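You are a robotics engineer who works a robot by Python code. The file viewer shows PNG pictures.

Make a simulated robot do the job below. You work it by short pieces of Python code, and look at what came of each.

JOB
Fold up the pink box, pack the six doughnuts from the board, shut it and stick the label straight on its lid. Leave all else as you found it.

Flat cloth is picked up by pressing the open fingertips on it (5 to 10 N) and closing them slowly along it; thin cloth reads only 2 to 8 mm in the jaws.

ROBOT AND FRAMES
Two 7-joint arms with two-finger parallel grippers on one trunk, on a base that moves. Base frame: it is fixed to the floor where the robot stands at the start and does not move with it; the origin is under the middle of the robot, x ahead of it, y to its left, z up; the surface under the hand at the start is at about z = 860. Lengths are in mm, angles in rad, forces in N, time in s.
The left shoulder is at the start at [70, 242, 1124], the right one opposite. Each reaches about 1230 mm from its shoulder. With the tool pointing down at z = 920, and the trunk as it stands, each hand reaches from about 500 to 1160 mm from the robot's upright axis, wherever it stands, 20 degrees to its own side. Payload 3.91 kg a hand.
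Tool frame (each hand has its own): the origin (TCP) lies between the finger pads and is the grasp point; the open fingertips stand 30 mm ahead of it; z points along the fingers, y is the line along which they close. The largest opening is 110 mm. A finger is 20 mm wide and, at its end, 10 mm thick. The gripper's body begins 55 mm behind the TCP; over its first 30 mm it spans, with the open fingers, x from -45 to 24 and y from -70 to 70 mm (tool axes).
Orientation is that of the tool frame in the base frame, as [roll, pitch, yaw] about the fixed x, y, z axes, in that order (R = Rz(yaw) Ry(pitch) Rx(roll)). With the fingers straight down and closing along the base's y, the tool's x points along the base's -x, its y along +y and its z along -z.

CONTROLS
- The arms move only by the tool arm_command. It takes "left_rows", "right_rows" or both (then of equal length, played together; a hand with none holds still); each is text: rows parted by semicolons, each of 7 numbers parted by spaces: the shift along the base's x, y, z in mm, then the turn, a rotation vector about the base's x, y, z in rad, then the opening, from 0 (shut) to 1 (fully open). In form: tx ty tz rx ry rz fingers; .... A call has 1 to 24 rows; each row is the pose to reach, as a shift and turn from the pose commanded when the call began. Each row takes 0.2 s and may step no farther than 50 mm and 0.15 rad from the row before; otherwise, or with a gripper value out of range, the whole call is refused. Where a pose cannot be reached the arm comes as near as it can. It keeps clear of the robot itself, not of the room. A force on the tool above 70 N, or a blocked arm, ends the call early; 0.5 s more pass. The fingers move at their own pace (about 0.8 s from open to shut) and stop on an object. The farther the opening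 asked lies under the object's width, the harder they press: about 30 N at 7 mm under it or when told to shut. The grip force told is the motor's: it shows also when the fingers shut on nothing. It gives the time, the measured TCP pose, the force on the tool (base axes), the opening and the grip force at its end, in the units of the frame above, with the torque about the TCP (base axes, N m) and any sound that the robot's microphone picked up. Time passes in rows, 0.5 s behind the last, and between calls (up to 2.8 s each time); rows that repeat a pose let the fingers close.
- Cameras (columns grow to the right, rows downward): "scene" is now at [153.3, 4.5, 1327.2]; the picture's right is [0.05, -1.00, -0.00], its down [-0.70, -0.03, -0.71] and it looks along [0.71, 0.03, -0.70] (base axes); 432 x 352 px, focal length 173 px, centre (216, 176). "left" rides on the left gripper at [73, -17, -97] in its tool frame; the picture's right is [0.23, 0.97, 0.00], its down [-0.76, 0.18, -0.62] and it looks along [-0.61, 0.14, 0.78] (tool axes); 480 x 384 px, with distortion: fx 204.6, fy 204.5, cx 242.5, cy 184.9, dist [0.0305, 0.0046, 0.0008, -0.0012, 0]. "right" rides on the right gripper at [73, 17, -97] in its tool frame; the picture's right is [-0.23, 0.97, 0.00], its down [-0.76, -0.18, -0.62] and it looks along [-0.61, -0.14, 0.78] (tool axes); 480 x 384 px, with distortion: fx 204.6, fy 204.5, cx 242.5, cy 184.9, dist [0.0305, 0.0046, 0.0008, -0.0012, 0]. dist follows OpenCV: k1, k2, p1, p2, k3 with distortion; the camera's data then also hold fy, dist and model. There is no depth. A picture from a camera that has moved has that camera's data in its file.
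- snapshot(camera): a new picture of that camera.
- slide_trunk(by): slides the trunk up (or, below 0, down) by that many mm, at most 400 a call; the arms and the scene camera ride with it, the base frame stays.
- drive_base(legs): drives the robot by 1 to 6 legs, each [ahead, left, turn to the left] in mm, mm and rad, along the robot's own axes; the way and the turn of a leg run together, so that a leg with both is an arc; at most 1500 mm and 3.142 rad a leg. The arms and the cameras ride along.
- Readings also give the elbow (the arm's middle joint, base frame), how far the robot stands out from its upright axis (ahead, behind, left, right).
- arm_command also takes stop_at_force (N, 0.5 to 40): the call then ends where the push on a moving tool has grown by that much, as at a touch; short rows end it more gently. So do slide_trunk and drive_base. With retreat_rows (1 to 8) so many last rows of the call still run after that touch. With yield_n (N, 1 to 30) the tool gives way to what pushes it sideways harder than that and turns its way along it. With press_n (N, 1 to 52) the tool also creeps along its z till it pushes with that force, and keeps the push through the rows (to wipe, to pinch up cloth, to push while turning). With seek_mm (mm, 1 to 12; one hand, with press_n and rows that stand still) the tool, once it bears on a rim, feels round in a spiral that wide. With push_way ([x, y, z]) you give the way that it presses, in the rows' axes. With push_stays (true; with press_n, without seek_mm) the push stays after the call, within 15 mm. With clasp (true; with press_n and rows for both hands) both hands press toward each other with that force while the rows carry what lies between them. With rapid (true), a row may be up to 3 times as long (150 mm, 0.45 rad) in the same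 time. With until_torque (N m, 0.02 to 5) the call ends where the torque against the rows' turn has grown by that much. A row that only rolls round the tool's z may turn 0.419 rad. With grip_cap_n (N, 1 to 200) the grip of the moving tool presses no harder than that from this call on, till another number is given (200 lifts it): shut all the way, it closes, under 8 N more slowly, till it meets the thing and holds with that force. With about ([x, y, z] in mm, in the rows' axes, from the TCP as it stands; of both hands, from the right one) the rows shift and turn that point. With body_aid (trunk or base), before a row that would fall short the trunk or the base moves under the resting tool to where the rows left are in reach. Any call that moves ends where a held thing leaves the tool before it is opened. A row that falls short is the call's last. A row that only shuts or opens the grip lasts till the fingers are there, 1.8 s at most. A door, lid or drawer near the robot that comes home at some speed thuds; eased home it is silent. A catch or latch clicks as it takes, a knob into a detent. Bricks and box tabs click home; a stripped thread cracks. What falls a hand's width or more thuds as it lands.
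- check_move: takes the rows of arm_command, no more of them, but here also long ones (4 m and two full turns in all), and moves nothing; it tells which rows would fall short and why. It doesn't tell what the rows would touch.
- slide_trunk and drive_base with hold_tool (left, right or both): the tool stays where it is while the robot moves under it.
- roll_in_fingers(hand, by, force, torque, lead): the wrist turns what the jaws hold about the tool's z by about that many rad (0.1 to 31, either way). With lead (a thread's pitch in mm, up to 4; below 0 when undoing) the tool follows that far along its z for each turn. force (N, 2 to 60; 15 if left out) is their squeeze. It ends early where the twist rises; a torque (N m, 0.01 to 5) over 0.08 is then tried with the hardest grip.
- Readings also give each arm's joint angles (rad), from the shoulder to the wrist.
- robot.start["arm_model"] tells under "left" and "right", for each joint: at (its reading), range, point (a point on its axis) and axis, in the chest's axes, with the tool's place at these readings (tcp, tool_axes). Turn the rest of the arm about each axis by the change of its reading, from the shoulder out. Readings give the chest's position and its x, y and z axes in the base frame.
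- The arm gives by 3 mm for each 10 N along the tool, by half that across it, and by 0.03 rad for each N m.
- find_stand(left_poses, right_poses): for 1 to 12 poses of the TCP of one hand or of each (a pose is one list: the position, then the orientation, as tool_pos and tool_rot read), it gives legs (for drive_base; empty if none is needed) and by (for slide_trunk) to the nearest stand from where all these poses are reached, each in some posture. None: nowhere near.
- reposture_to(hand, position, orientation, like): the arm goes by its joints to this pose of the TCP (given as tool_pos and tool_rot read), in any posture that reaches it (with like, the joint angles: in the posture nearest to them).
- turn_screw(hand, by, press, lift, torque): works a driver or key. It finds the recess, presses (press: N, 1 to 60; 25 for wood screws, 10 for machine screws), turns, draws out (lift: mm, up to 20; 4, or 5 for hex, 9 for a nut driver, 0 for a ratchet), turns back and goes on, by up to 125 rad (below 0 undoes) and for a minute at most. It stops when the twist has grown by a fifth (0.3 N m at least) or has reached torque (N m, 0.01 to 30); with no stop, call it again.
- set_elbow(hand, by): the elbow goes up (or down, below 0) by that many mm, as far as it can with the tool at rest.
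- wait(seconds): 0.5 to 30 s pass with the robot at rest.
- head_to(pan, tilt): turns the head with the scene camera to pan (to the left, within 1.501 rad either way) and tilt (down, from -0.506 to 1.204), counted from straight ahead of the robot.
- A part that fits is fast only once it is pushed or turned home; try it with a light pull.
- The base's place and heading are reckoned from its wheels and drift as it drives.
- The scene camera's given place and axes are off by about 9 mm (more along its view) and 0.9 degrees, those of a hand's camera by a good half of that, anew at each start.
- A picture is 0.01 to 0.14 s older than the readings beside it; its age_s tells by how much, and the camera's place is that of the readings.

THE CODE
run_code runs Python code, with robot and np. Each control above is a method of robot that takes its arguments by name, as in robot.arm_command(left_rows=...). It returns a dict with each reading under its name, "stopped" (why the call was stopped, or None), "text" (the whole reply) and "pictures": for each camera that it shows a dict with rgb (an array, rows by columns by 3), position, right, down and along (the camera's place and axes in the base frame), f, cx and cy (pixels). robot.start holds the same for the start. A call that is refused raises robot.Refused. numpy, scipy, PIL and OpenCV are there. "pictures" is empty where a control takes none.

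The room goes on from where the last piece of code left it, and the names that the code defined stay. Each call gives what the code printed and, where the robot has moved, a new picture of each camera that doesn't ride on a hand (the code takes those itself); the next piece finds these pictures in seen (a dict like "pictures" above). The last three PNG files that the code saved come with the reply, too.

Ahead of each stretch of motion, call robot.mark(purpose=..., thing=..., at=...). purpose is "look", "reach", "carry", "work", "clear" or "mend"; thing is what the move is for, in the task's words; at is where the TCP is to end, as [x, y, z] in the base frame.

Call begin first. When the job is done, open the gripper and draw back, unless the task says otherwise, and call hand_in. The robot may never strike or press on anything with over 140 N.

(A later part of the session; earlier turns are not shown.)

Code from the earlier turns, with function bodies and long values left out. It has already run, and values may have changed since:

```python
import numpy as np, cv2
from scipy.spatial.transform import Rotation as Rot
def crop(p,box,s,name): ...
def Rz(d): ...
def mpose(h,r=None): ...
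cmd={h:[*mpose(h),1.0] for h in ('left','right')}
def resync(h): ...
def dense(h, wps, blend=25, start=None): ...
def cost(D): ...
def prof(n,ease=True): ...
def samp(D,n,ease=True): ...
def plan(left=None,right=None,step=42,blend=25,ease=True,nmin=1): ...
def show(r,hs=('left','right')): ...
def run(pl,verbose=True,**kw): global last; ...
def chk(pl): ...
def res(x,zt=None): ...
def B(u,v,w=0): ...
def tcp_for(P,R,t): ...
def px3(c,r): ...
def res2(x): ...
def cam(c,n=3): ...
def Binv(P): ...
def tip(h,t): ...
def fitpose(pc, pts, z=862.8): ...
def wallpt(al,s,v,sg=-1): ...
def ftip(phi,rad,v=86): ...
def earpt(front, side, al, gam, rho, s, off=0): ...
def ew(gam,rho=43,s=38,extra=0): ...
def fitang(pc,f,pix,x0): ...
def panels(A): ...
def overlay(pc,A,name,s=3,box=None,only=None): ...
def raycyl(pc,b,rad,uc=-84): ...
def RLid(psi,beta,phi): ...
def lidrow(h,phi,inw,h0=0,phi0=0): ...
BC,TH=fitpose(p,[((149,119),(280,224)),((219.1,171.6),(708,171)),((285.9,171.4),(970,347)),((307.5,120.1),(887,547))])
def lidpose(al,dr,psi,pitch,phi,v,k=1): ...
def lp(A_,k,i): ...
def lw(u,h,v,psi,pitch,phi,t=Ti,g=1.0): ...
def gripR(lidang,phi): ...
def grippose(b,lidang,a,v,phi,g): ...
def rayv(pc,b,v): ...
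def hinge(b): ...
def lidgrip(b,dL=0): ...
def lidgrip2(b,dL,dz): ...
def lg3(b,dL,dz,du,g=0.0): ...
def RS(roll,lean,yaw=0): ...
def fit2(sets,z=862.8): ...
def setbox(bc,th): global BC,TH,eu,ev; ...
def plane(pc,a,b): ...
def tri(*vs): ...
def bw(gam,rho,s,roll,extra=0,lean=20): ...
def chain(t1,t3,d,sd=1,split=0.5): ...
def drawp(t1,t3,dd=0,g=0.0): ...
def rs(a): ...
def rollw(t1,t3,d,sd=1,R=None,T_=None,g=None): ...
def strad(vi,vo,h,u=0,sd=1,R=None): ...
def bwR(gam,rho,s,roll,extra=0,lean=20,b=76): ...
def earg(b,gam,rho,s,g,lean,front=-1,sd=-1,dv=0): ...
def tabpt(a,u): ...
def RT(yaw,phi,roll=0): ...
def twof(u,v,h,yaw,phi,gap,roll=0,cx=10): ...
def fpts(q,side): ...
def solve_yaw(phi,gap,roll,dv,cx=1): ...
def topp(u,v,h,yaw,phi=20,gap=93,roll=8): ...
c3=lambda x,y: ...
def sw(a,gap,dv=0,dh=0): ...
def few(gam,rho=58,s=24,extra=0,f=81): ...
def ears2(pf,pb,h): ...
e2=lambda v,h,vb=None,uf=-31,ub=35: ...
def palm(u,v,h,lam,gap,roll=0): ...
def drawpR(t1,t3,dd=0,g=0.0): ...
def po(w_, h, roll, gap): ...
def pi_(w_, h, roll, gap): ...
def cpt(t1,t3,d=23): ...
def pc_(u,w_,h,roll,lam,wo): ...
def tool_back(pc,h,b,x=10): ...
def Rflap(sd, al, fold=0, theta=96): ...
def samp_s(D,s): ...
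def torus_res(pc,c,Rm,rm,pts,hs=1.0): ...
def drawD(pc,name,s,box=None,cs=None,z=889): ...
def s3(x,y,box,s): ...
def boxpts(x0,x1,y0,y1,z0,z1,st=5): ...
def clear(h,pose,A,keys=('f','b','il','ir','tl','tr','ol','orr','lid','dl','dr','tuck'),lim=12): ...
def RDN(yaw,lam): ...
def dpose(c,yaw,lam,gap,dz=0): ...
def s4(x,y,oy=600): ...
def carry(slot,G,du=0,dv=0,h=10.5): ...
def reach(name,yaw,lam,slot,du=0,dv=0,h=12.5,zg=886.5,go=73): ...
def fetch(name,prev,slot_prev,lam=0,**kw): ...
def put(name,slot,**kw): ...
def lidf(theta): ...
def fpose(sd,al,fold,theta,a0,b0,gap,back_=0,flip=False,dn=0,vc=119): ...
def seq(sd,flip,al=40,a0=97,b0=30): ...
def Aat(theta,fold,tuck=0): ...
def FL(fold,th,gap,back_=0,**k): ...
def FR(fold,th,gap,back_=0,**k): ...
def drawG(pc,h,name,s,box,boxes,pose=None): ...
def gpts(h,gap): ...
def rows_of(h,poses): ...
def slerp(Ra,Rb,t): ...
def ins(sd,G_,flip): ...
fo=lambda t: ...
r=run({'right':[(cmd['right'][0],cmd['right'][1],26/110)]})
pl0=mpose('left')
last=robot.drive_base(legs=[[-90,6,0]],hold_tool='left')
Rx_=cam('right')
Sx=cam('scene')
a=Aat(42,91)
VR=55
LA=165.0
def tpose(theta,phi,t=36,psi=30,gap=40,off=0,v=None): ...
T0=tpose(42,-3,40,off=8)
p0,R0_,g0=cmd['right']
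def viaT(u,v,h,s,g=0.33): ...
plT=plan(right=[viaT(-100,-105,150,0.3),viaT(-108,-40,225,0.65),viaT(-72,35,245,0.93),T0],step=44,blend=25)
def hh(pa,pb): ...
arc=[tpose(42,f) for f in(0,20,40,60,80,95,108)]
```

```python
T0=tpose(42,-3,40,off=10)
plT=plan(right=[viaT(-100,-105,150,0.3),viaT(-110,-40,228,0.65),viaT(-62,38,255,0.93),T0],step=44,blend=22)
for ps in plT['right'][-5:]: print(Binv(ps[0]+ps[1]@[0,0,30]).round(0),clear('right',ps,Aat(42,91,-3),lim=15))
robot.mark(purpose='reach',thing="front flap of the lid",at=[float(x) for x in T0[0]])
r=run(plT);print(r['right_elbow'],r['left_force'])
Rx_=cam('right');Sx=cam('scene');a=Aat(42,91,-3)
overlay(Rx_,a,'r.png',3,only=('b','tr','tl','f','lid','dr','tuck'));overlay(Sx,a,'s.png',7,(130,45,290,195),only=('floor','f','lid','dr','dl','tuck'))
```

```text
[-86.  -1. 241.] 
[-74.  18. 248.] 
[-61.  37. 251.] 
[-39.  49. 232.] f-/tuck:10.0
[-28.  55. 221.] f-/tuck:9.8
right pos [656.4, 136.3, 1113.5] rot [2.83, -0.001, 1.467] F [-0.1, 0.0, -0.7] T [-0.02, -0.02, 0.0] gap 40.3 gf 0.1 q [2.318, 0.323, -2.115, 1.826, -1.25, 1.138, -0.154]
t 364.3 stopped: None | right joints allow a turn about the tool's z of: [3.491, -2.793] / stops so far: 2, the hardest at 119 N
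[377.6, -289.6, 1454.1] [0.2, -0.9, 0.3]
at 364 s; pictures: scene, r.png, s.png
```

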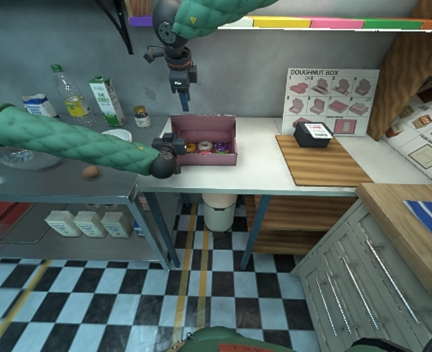

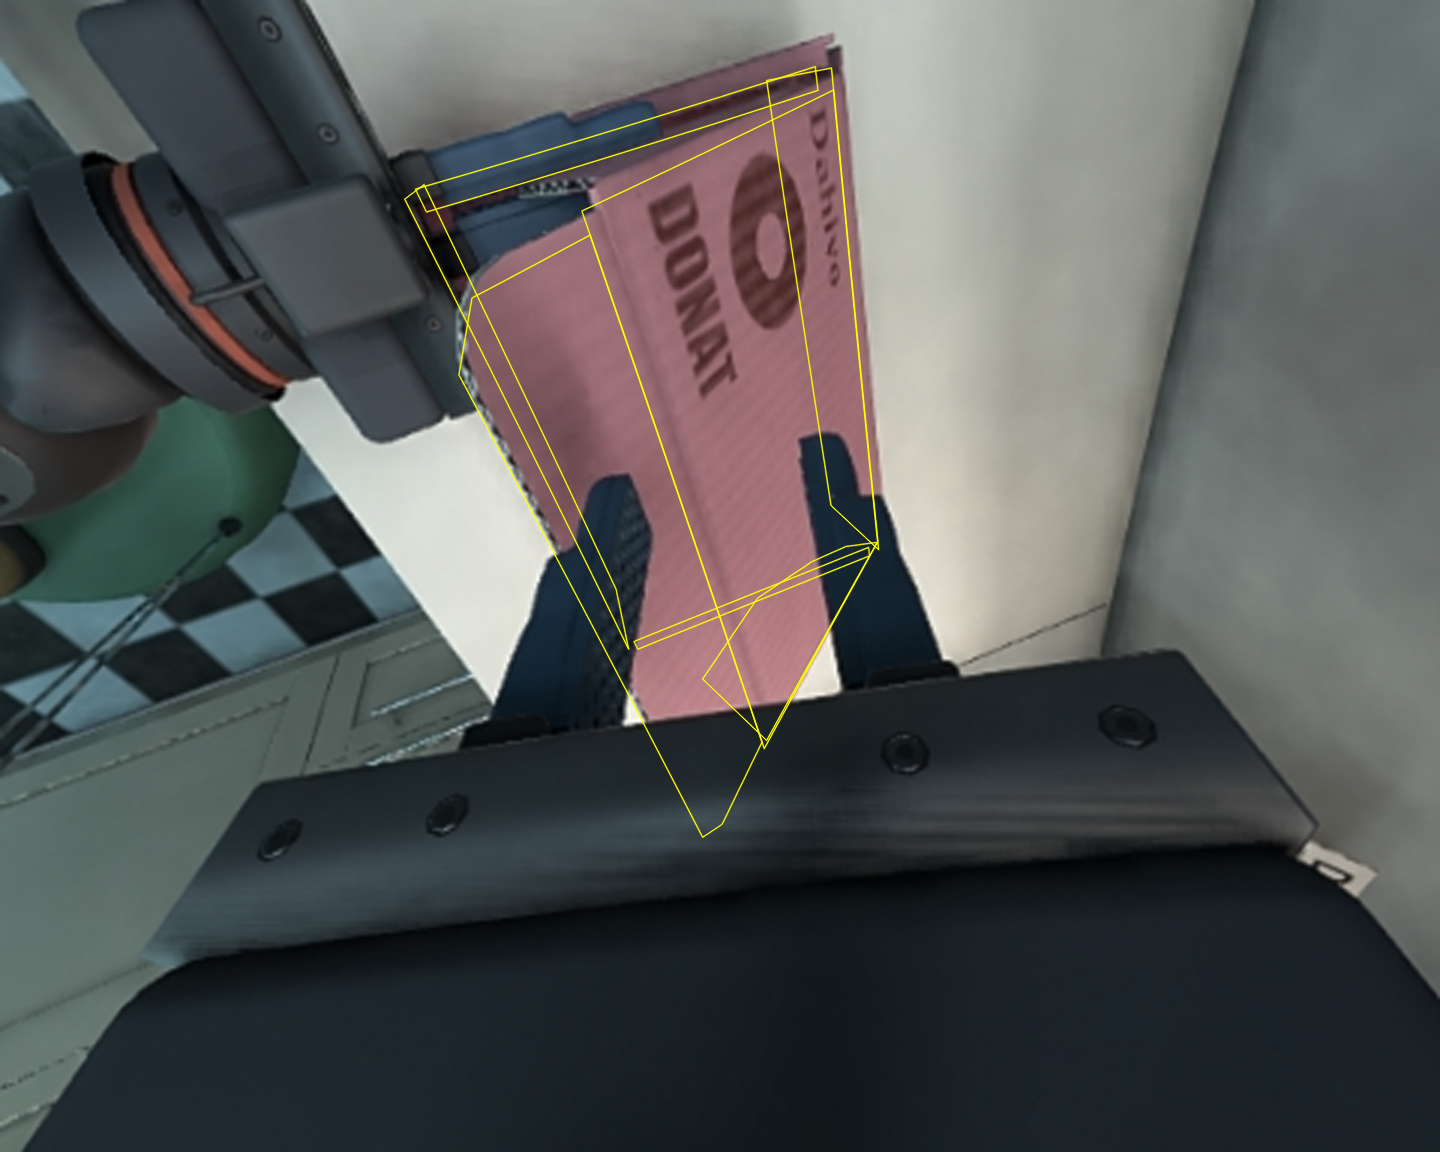

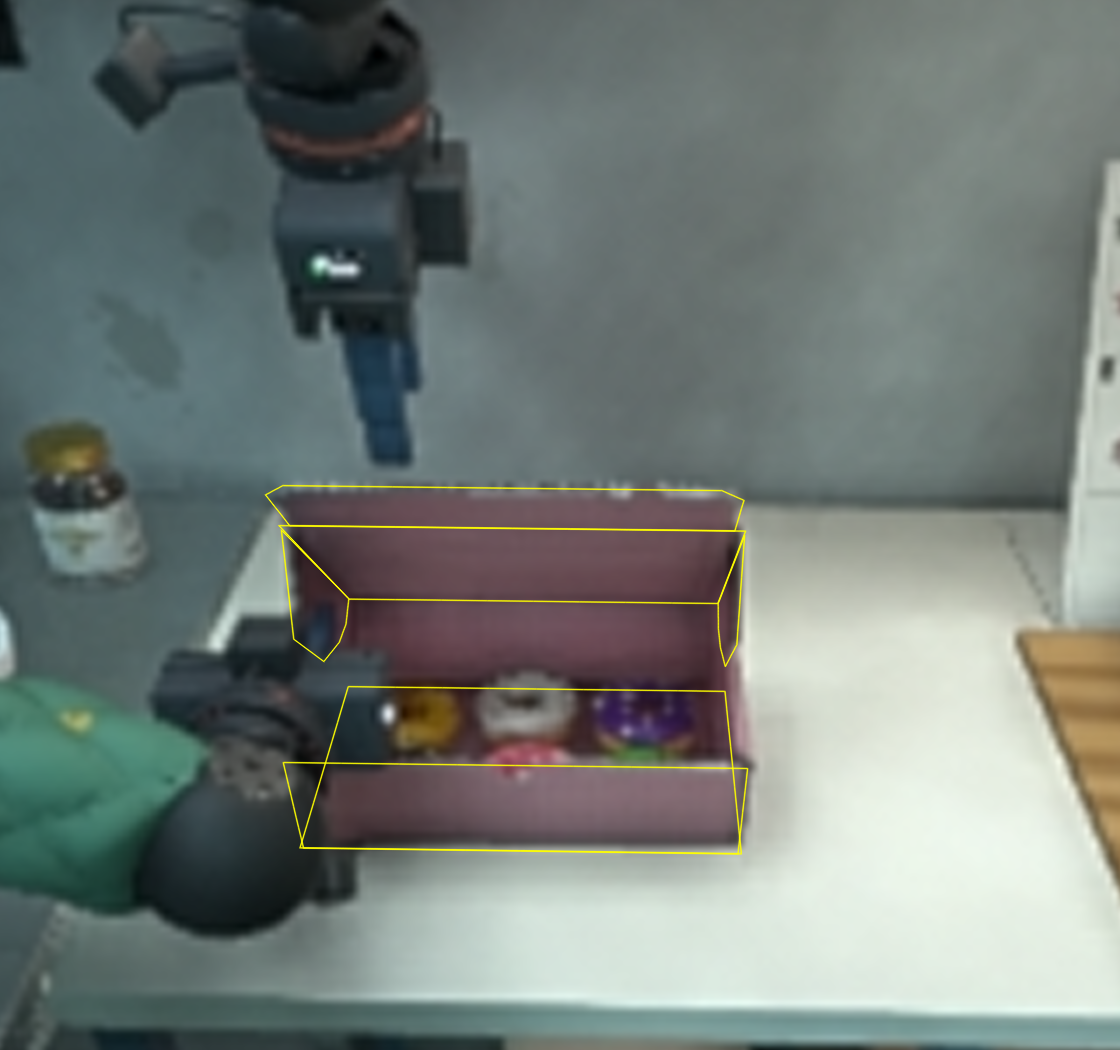

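```python
LA=164.0;TL=42.6
ph=-3+prof(11)[0]*111
rows=[tpose(TL,f,np.interp(f,[0,108],[41,37])) for f in ph]
robot.mark(purpose='work',thing="front flap of the lid",at=[float(x) for x in rows[-1][0]])
r=run({'right':rows},stop_at_force=14);print(r['left_force'],r['left_ft_torque'])
Rx_=cam('right');Sx=cam('scene');a=Aat(TL,91,108)
overlay(Rx_,a,'r.png',3,only=('b','tr','tl','f','lid','tuck'));overlay(Sx,a,'s.png',7,(130,45,290,195),only=('floor','f','lid','dr','dl','tuck'))
```

```text
right pos [654.4, 134.3, 1044.3] rot [2.844, 0.001, 1.47] F [-5.5, 1.1, 4.6] T [0.01, 0.19, 0.04] gap 41.5 gf 3.7 q [2.258, 0.305, -2.164, 1.861, -1.319, 1.065, -0.094]
t 368.2 stopped: None | right joints allow a turn about the tool's z of: [3.316, -2.793] / stops so far: 2, the hardest at 119 N
[6.8, 0.1, -2.9] [0.33, 0.08, 0.3]
at 368 s; pictures: scene, r.png, s.png
```

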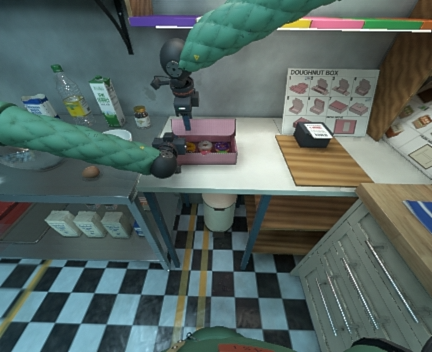

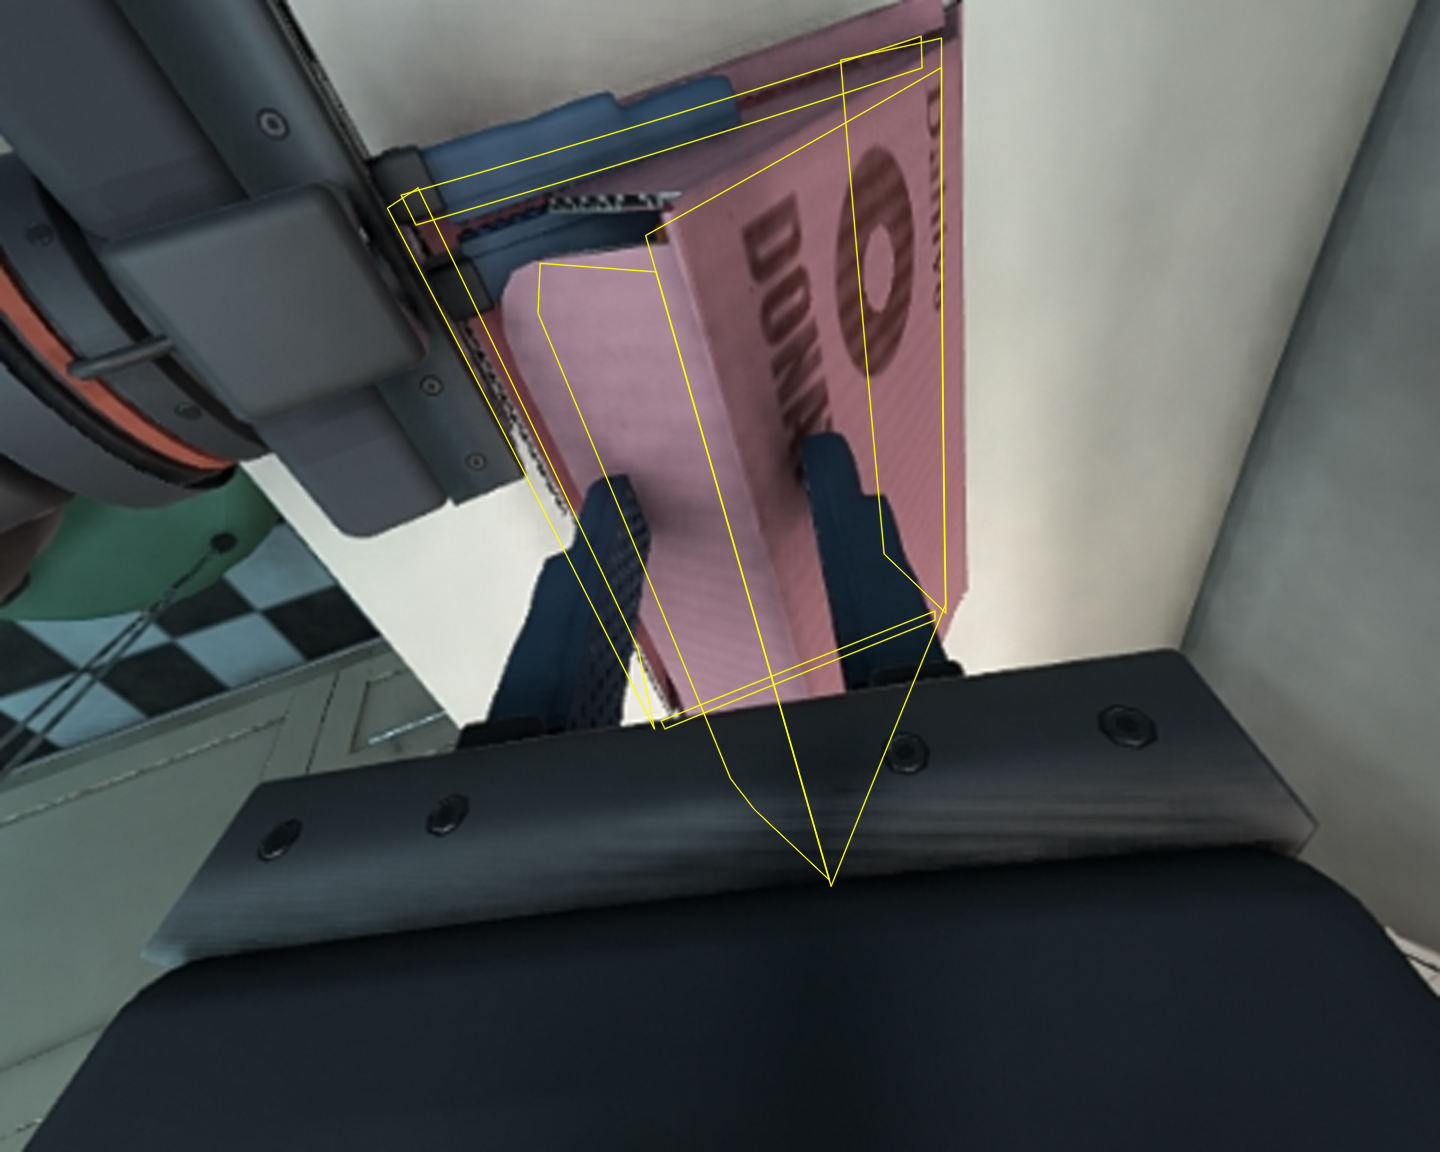

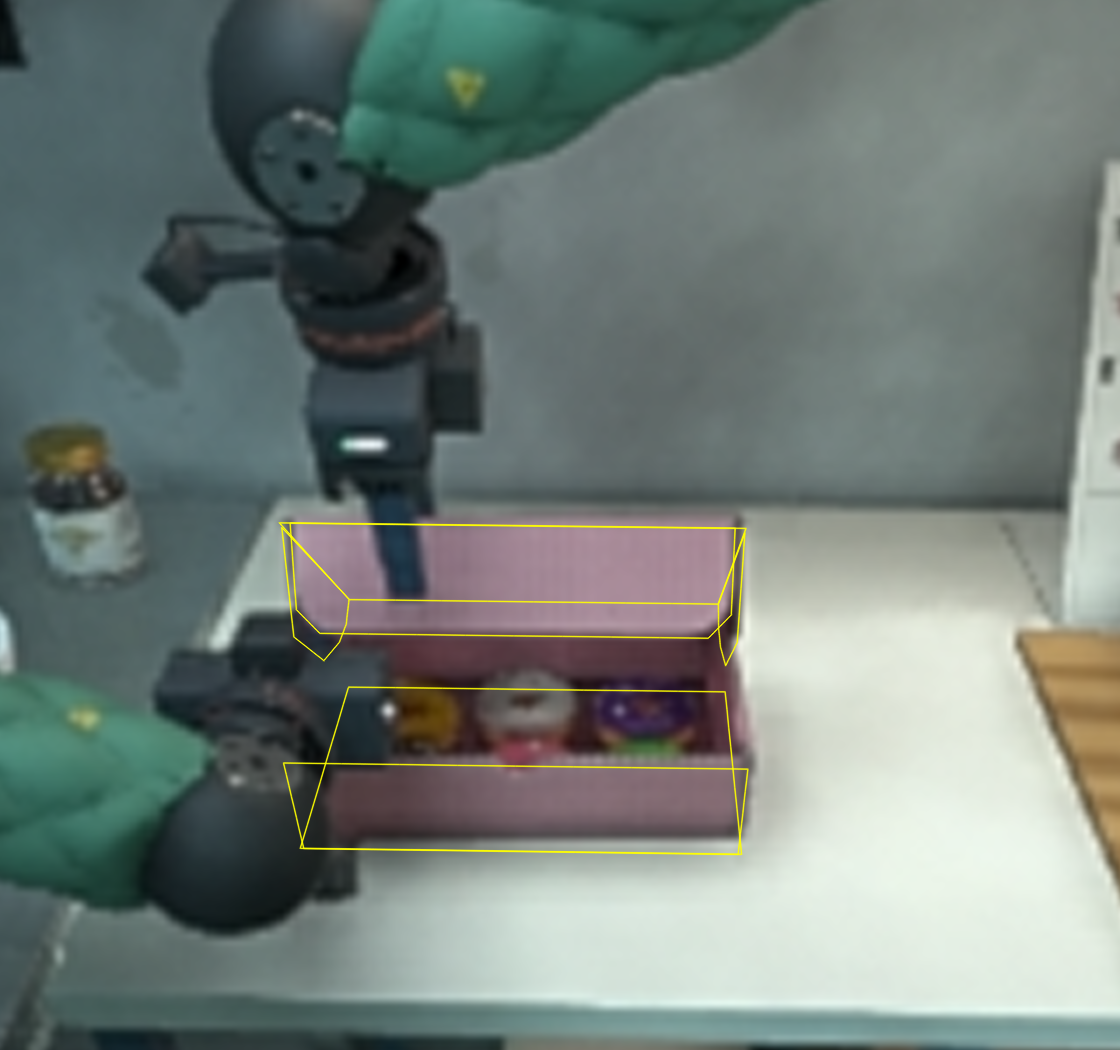

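```python
rows=[tpose(TL,f,37) for f in(100,88,76,68,64)]
r=run({'right':rows});print(r['left_force'],r['left_ft_torque'])
Rx_=cam('right');Sx=cam('scene');a=Aat(TL,91,64)
overlay(Rx_,a,'r.png',3,only=('b','tr','tl','f','lid','tuck'));overlay(Sx,a,'s.png',7,(130,45,290,195),only=('floor','f','lid','dr','dl','tuck'))
```

```text
right pos [641.9, 135.7, 1062.8] rot [2.84, 0.004, 1.47] F [-0.9, 0.3, 0.7] T [0.06, 0.02, -0.02] gap 40.1 gf 0.2 q [2.292, 0.309, -2.154, 1.883, -1.299, 1.077, -0.084]
t 369.5 stopped: None | right joints allow a turn about the tool's z of: [3.316, -2.967] / stops so far: 2, the hardest at 119 N
[1.0, -0.1, -1.6] [0.16, 0.08, 0.11]
at 370 s; pictures: scene, r.png, s.png
```

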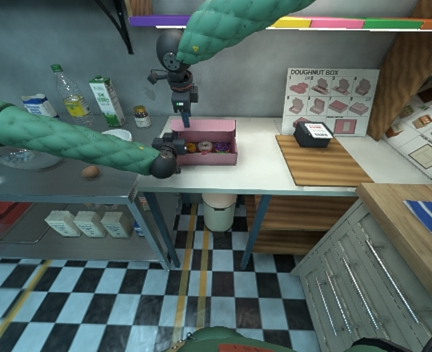

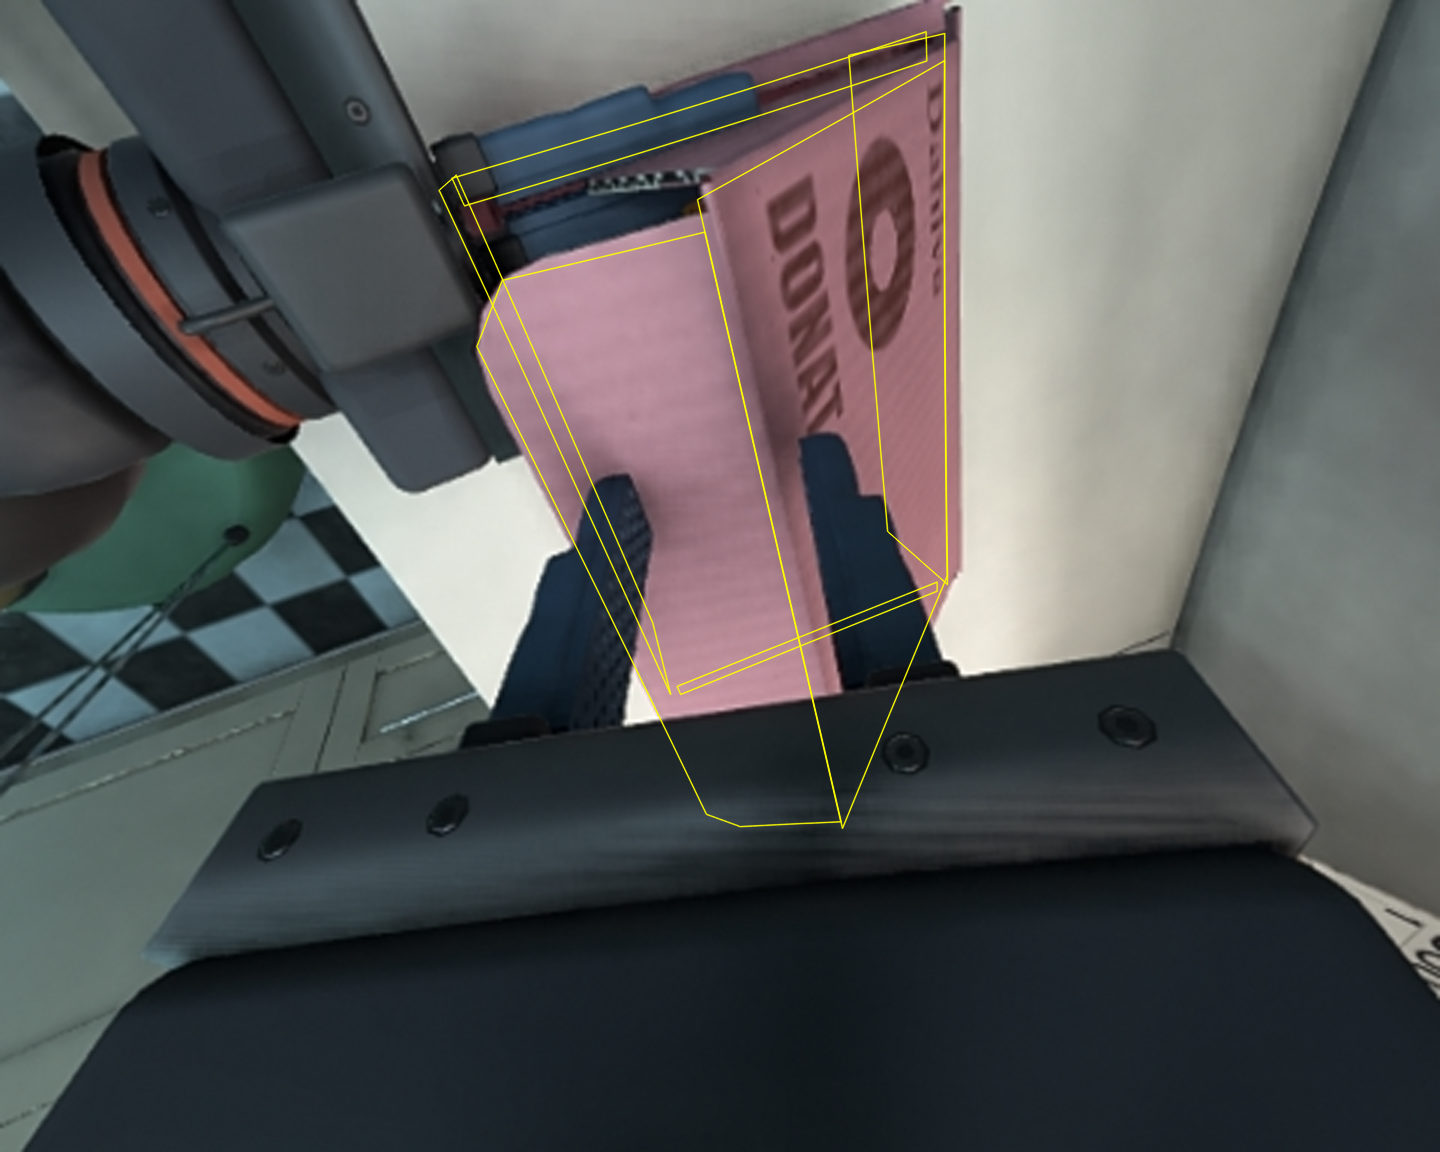

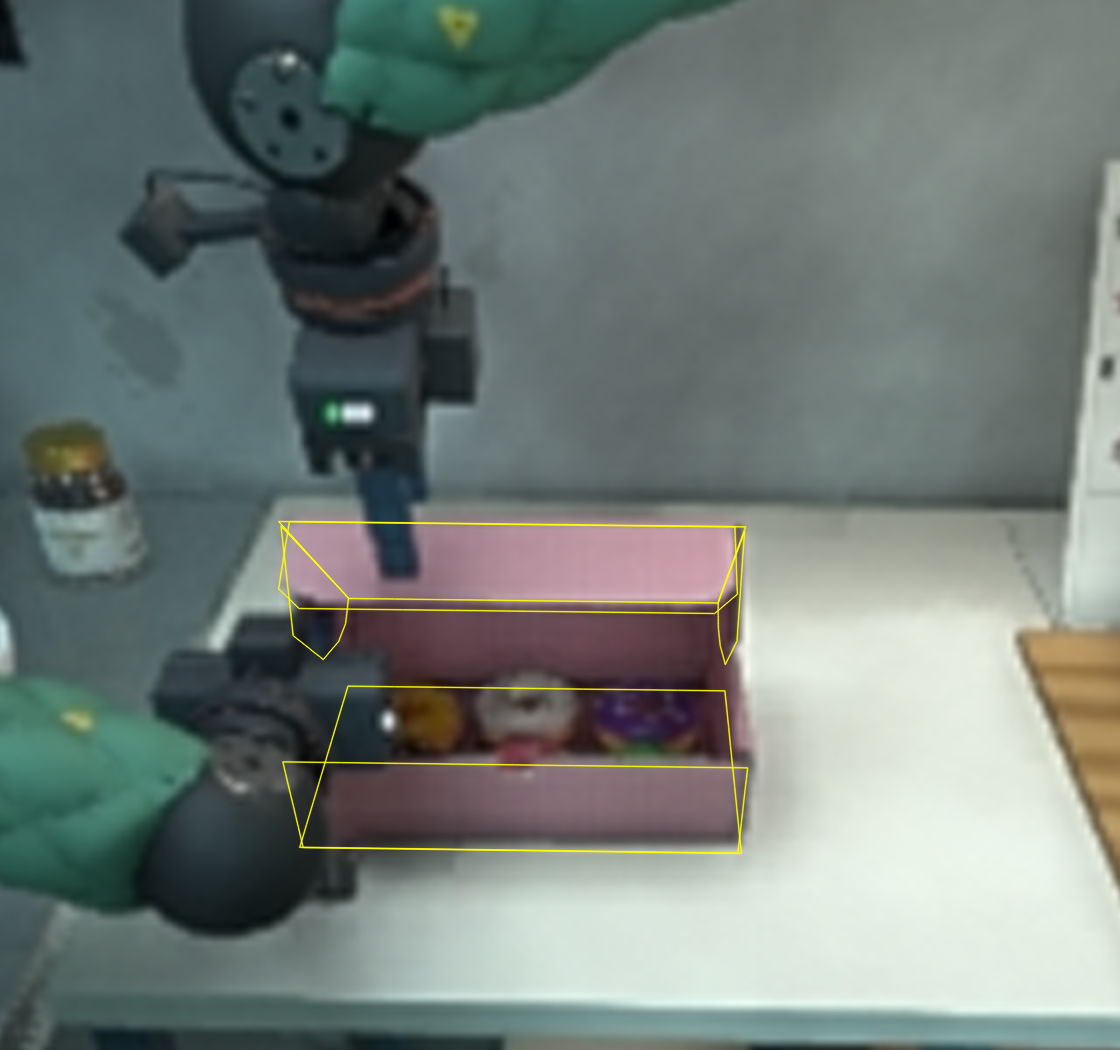

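```python
setbox(B(3.5,0,0),TH+0.5)
pL,RL,gL=cmd['left'];RA=RS(0,-14)
def viaL(u,v,h,s,g): R=slerp(RL,RA,s);return (tcp_for(B(u,v,h),R,(0,0,30)),R,g)
print(Binv(pL+RL@[0,0,30]))
relL=(pL,RL,22/110)
AN=viaL(102,60,48,1,0.75)
wL=[(pL-RL[:,2]*58+[0,0,2],RL,0.2),viaL(-58,185,108,0.12,0.25),viaL(20,212,100,0.55,0.4),viaL(118,185,85,0.9,0.6),viaL(122,80,62,1,0.75),AN]
D=dense('left',wL,20,start=relL);n=1
while cost(D)[-1]/prof(n)[1]>45:n+=1
plA=samp(D,n)
for ps in plA: print(Binv(ps[0]+ps[1]@[0,0,30]).round(0),clear('left',ps,Aat(TL,90,60),lim=15),hh(ps,cmd['right']))
ck=chk({'left':plA})
```

```text
[  0.62 118.42  96.46]
[-21. 118.  99.] f+/dl:9.1 f-/dl:10.5 cam/floor:9.0 41.0
[-57. 134. 105.] f-/dl:6.4 60.0
[-57. 176. 107.]  70.0
[-46. 189. 106.]  66.0
[-31. 194. 104.]  55.0
[-17. 199. 103.]  55.0
[ -3. 204. 101.]  28.0
[ 10. 208. 100.]  10.0
[ 26. 210.  99.]  12.0
[ 48. 204.  95.]  6.0
[ 69. 198.  91.]  25.0
[ 91. 192.  88.]  62.0
[112. 185.  85.]  78.0
[119. 147.  77.]  62.0
[121. 104.  67.]  67.0
[113.  71.  56.] f+/b:14.7 f-/b:14.7 63.0
[102.  60.  48.] f+/b:4.1 f+/il:13.9 f+/lid:6.4 f+/dl:10.3 f-/b:4.1 f-/lid:6.4 50.0
17 rows: every row is in reach
at 370 s; pictures: scene
```

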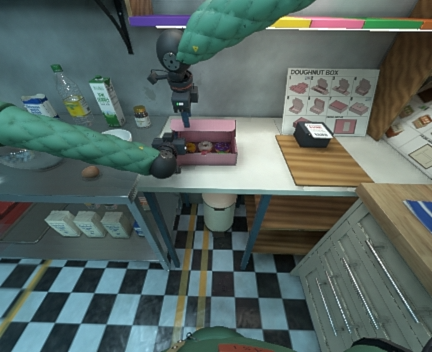

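```python
wL=[(pL-RL[:,2]*68+[0,0,2],RL,0.2),viaL(-62,205,108,0.14,0.25),viaL(20,252,98,0.55,0.4),viaL(118,215,85,0.9,0.6),viaL(122,80,62,1,0.75),AN]
D=dense('left',wL,20,start=relL);n=1
while cost(D)[-1]/prof(n)[1]>45:n+=1
plA=samp(D,n);ok=True
for ps in plA:
    d=hh(ps,cmd['right']);ok&=d>25;print(Binv(ps[0]+ps[1]@[0,0,30]).round(0),clear('left',ps,Aat(TL,90,60),lim=10),d)
ck=chk({'left':plA})
if ok and 'every row' in ck['text']:
    robot.mark(purpose='clear',thing="left side flap of the lid",at=[float(x) for x in plA[2][0]])
    r=run({'left':[relL]+plA[:3]});print(r['right_force'],r['left_elbow'])
    Rx_=cam('right');overlay(Rx_,Aat(TL,90,60),'r.png',2,only=('b','tr','tl','f','lid','tuck'))
    if not r['stopped']:
        robot.mark(purpose='reach',thing="back wall of the pink box (to steady it)",at=[float(x) for x in AN[0]])
        r=run({'left':plA[3:]});print(r['right_force'],r['left_elbow'])
        Lx=cam('left');Rx_=cam('right');a=Aat(TL,90,60)
        overlay(Rx_,a,'r.png',3,only=('b','tr','tl','f','lid','tuck'));overlay(Lx,a,'l.png',3,only=('b','tr','tl','lid'))
```

```text
[-21. 118.  99.] f+/dl:9.1 cam/floor:8.9 42.0
[-63. 125. 104.]  58.0
[-64. 169. 106.]  74.0
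[-58. 206. 107.]  86.0
[-42. 216. 105.]  80.0
[-26. 225. 103.]  77.0
[-11. 233. 101.]  55.0
[  4. 242.  99.]  45.0
[ 19. 250.  98.]  52.0
[ 40. 244.  95.]  46.0
[ 62. 236.  91.]  39.0
[ 83. 228.  88.]  64.0
[105. 220.  86.]  75.0
[119. 191.  81.]  89.0
[120. 148.  73.]  66.0
[121. 104.  66.]  69.0
[113.  71.  56.]  63.0
[102.  60.  48.] f+/b:4.1 f+/lid:6.4 f-/b:4.1 f-/lid:6.4 50.0
18 rows: every row is in reach
left pos [612.2, 252.4, 977.9] rot [-3.069, 1.342, 3.13] F [0.3, 0.3, -0.2] T [0.02, -0.02, -0.01] gap 25.0 gf 0.0 q [1.92, 0.838, -2.189, 2.388, 0.045, -1.337, 1.958]
t 371.9 stopped: None | left joints allow a turn about the tool's z of: [5.236, -2.967] / stops so far: 2, the hardest at 119 N
[-1.1, 0.1, 1.8] [347.5, 717.7, 1225.7]
left pos [804.1, 126.5, 940.0] rot [3.137, -0.245, 3.042] F [1.2, 0.1, -0.1] T [-0.04, -0.05, 0.01] gap 82.2 gf 0.1 q [1.852, 0.295, -2.021, 1.257, 2.107, -1.499, 0.724]
t 376.3 stopped: None | left joints allow a turn about the tool's z of: [3.665, -2.443] / stops so far: 2, the hardest at 119 N
[-1.0, -0.7, 1.1] [491.8, 464.5, 1245.7]
at 376 s; pictures: scene, r.png, l.png
```

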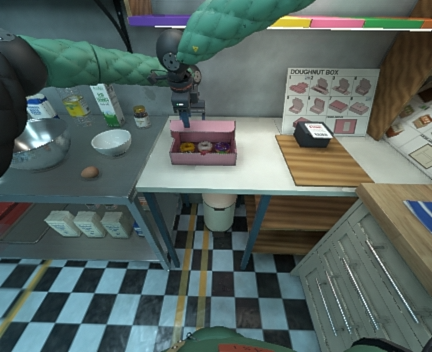

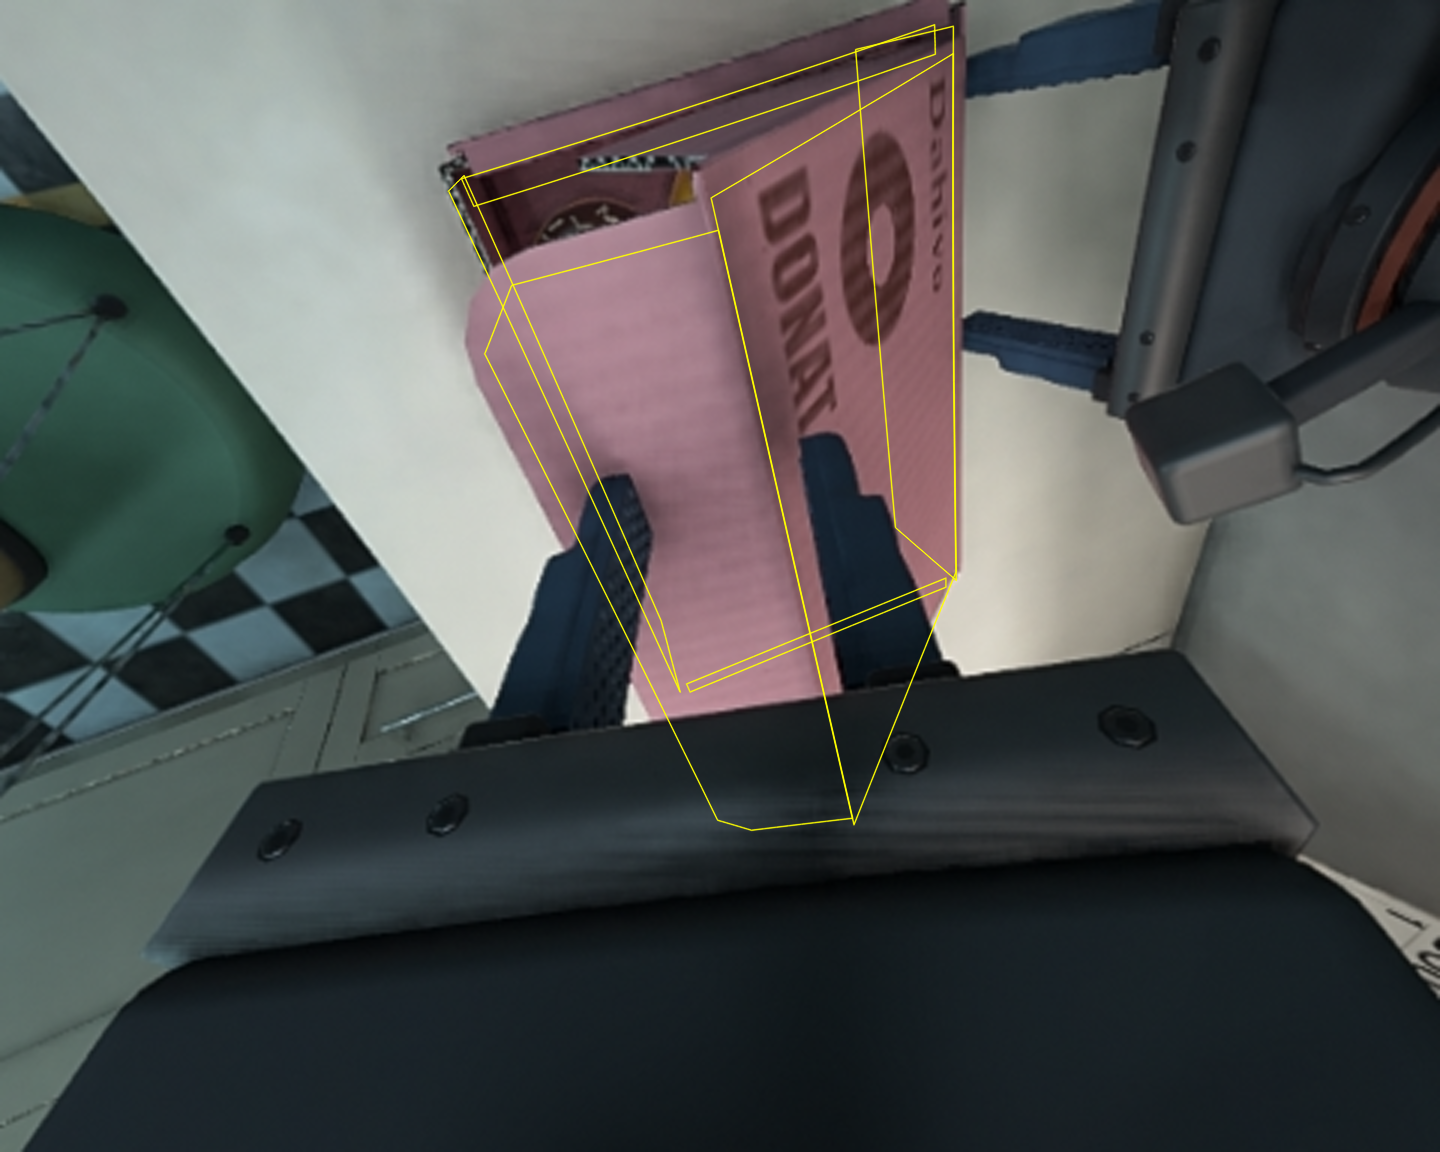

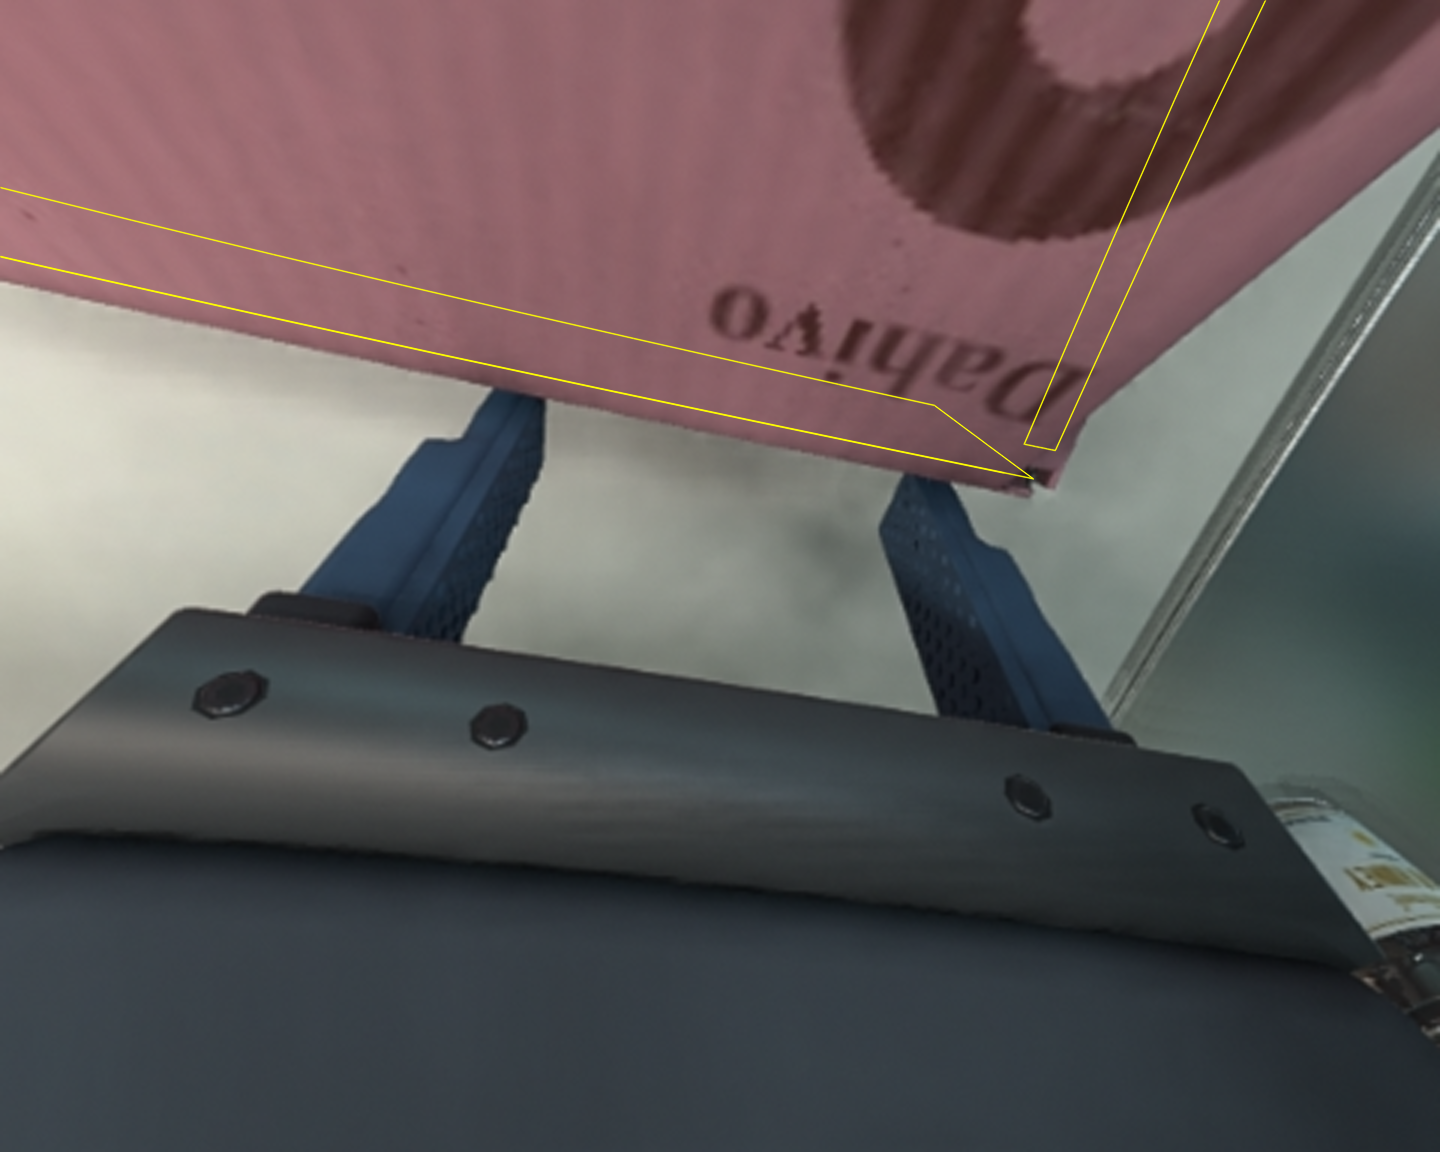

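```python
HU=90.0;LA=165.5;VR=55.5
seq_=[(42.6,70),(42.3,82),(41.8,94),(41,103),(39,108),(36,109),(32,109),(28,109),(24.5,109),(22.5,109)]
rows=[tpose(t,f,36) for t,f in seq_]
print(Binv(cmd['right'][0]),Binv(tpose(42.6,58,36)[0]))
for (t,f),ps in zip(seq_[-2:]+[(16,107),(14,107)],rows[-2:]+[tpose(16,107,36),tpose(14,107,36)]): print(t,clear('right',ps,Aat(t,90,f),keys=('f','lid','tl'),lim=20),hh(cmd['left'],ps))
ck=chk({'right':rows})
robot.mark(purpose='work',thing="front flap and lid of the pink box",at=[float(x) for x in rows[-1][0]])
r=run({'right':rows},stop_at_force=16);print(r['left_force'],r['left_ft_torque'])
Rx_=cam('right');Sx=cam('scene');a=Aat(22.5,90,104)
overlay(Rx_,a,'r.png',3,only=('f','lid','tuck'));crop(Sx,(150,85,270,185),9,'s.png');crop(Rx_,(80,0,320,260),5,'r0.png')
```

```text
[-54.86  55.48 199.03] [-52.    55.5  203.85]
24.5 f+/lid:3.3 76.0
22.5 f+/lid:3.2 81.0
16 f+/lid:2.8 f-/f:10.8 97.0
14 f+/lid:2.7 f-/f:6.5 102.0
10 rows: every row is in reach
right pos [626.7, 137.6, 993.6] rot [2.498, -0.004, 1.479] F [-4.6, 1.1, 2.0] T [0.05, 0.22, -0.02] gap 40.6 gf 1.6 q [2.281, 0.241, -2.248, 2.065, -1.85, 1.016, 0.394]
t 380.0 stopped: None | right joints allow a turn about the tool's z of: [3.316, -3.491] / stops so far: 2, the hardest at 119 N
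[4.1, 0.0, -0.4] [-0.01, -0.12, -0.02]
at 380 s; pictures: scene, r.png, s.png, r0.png
```

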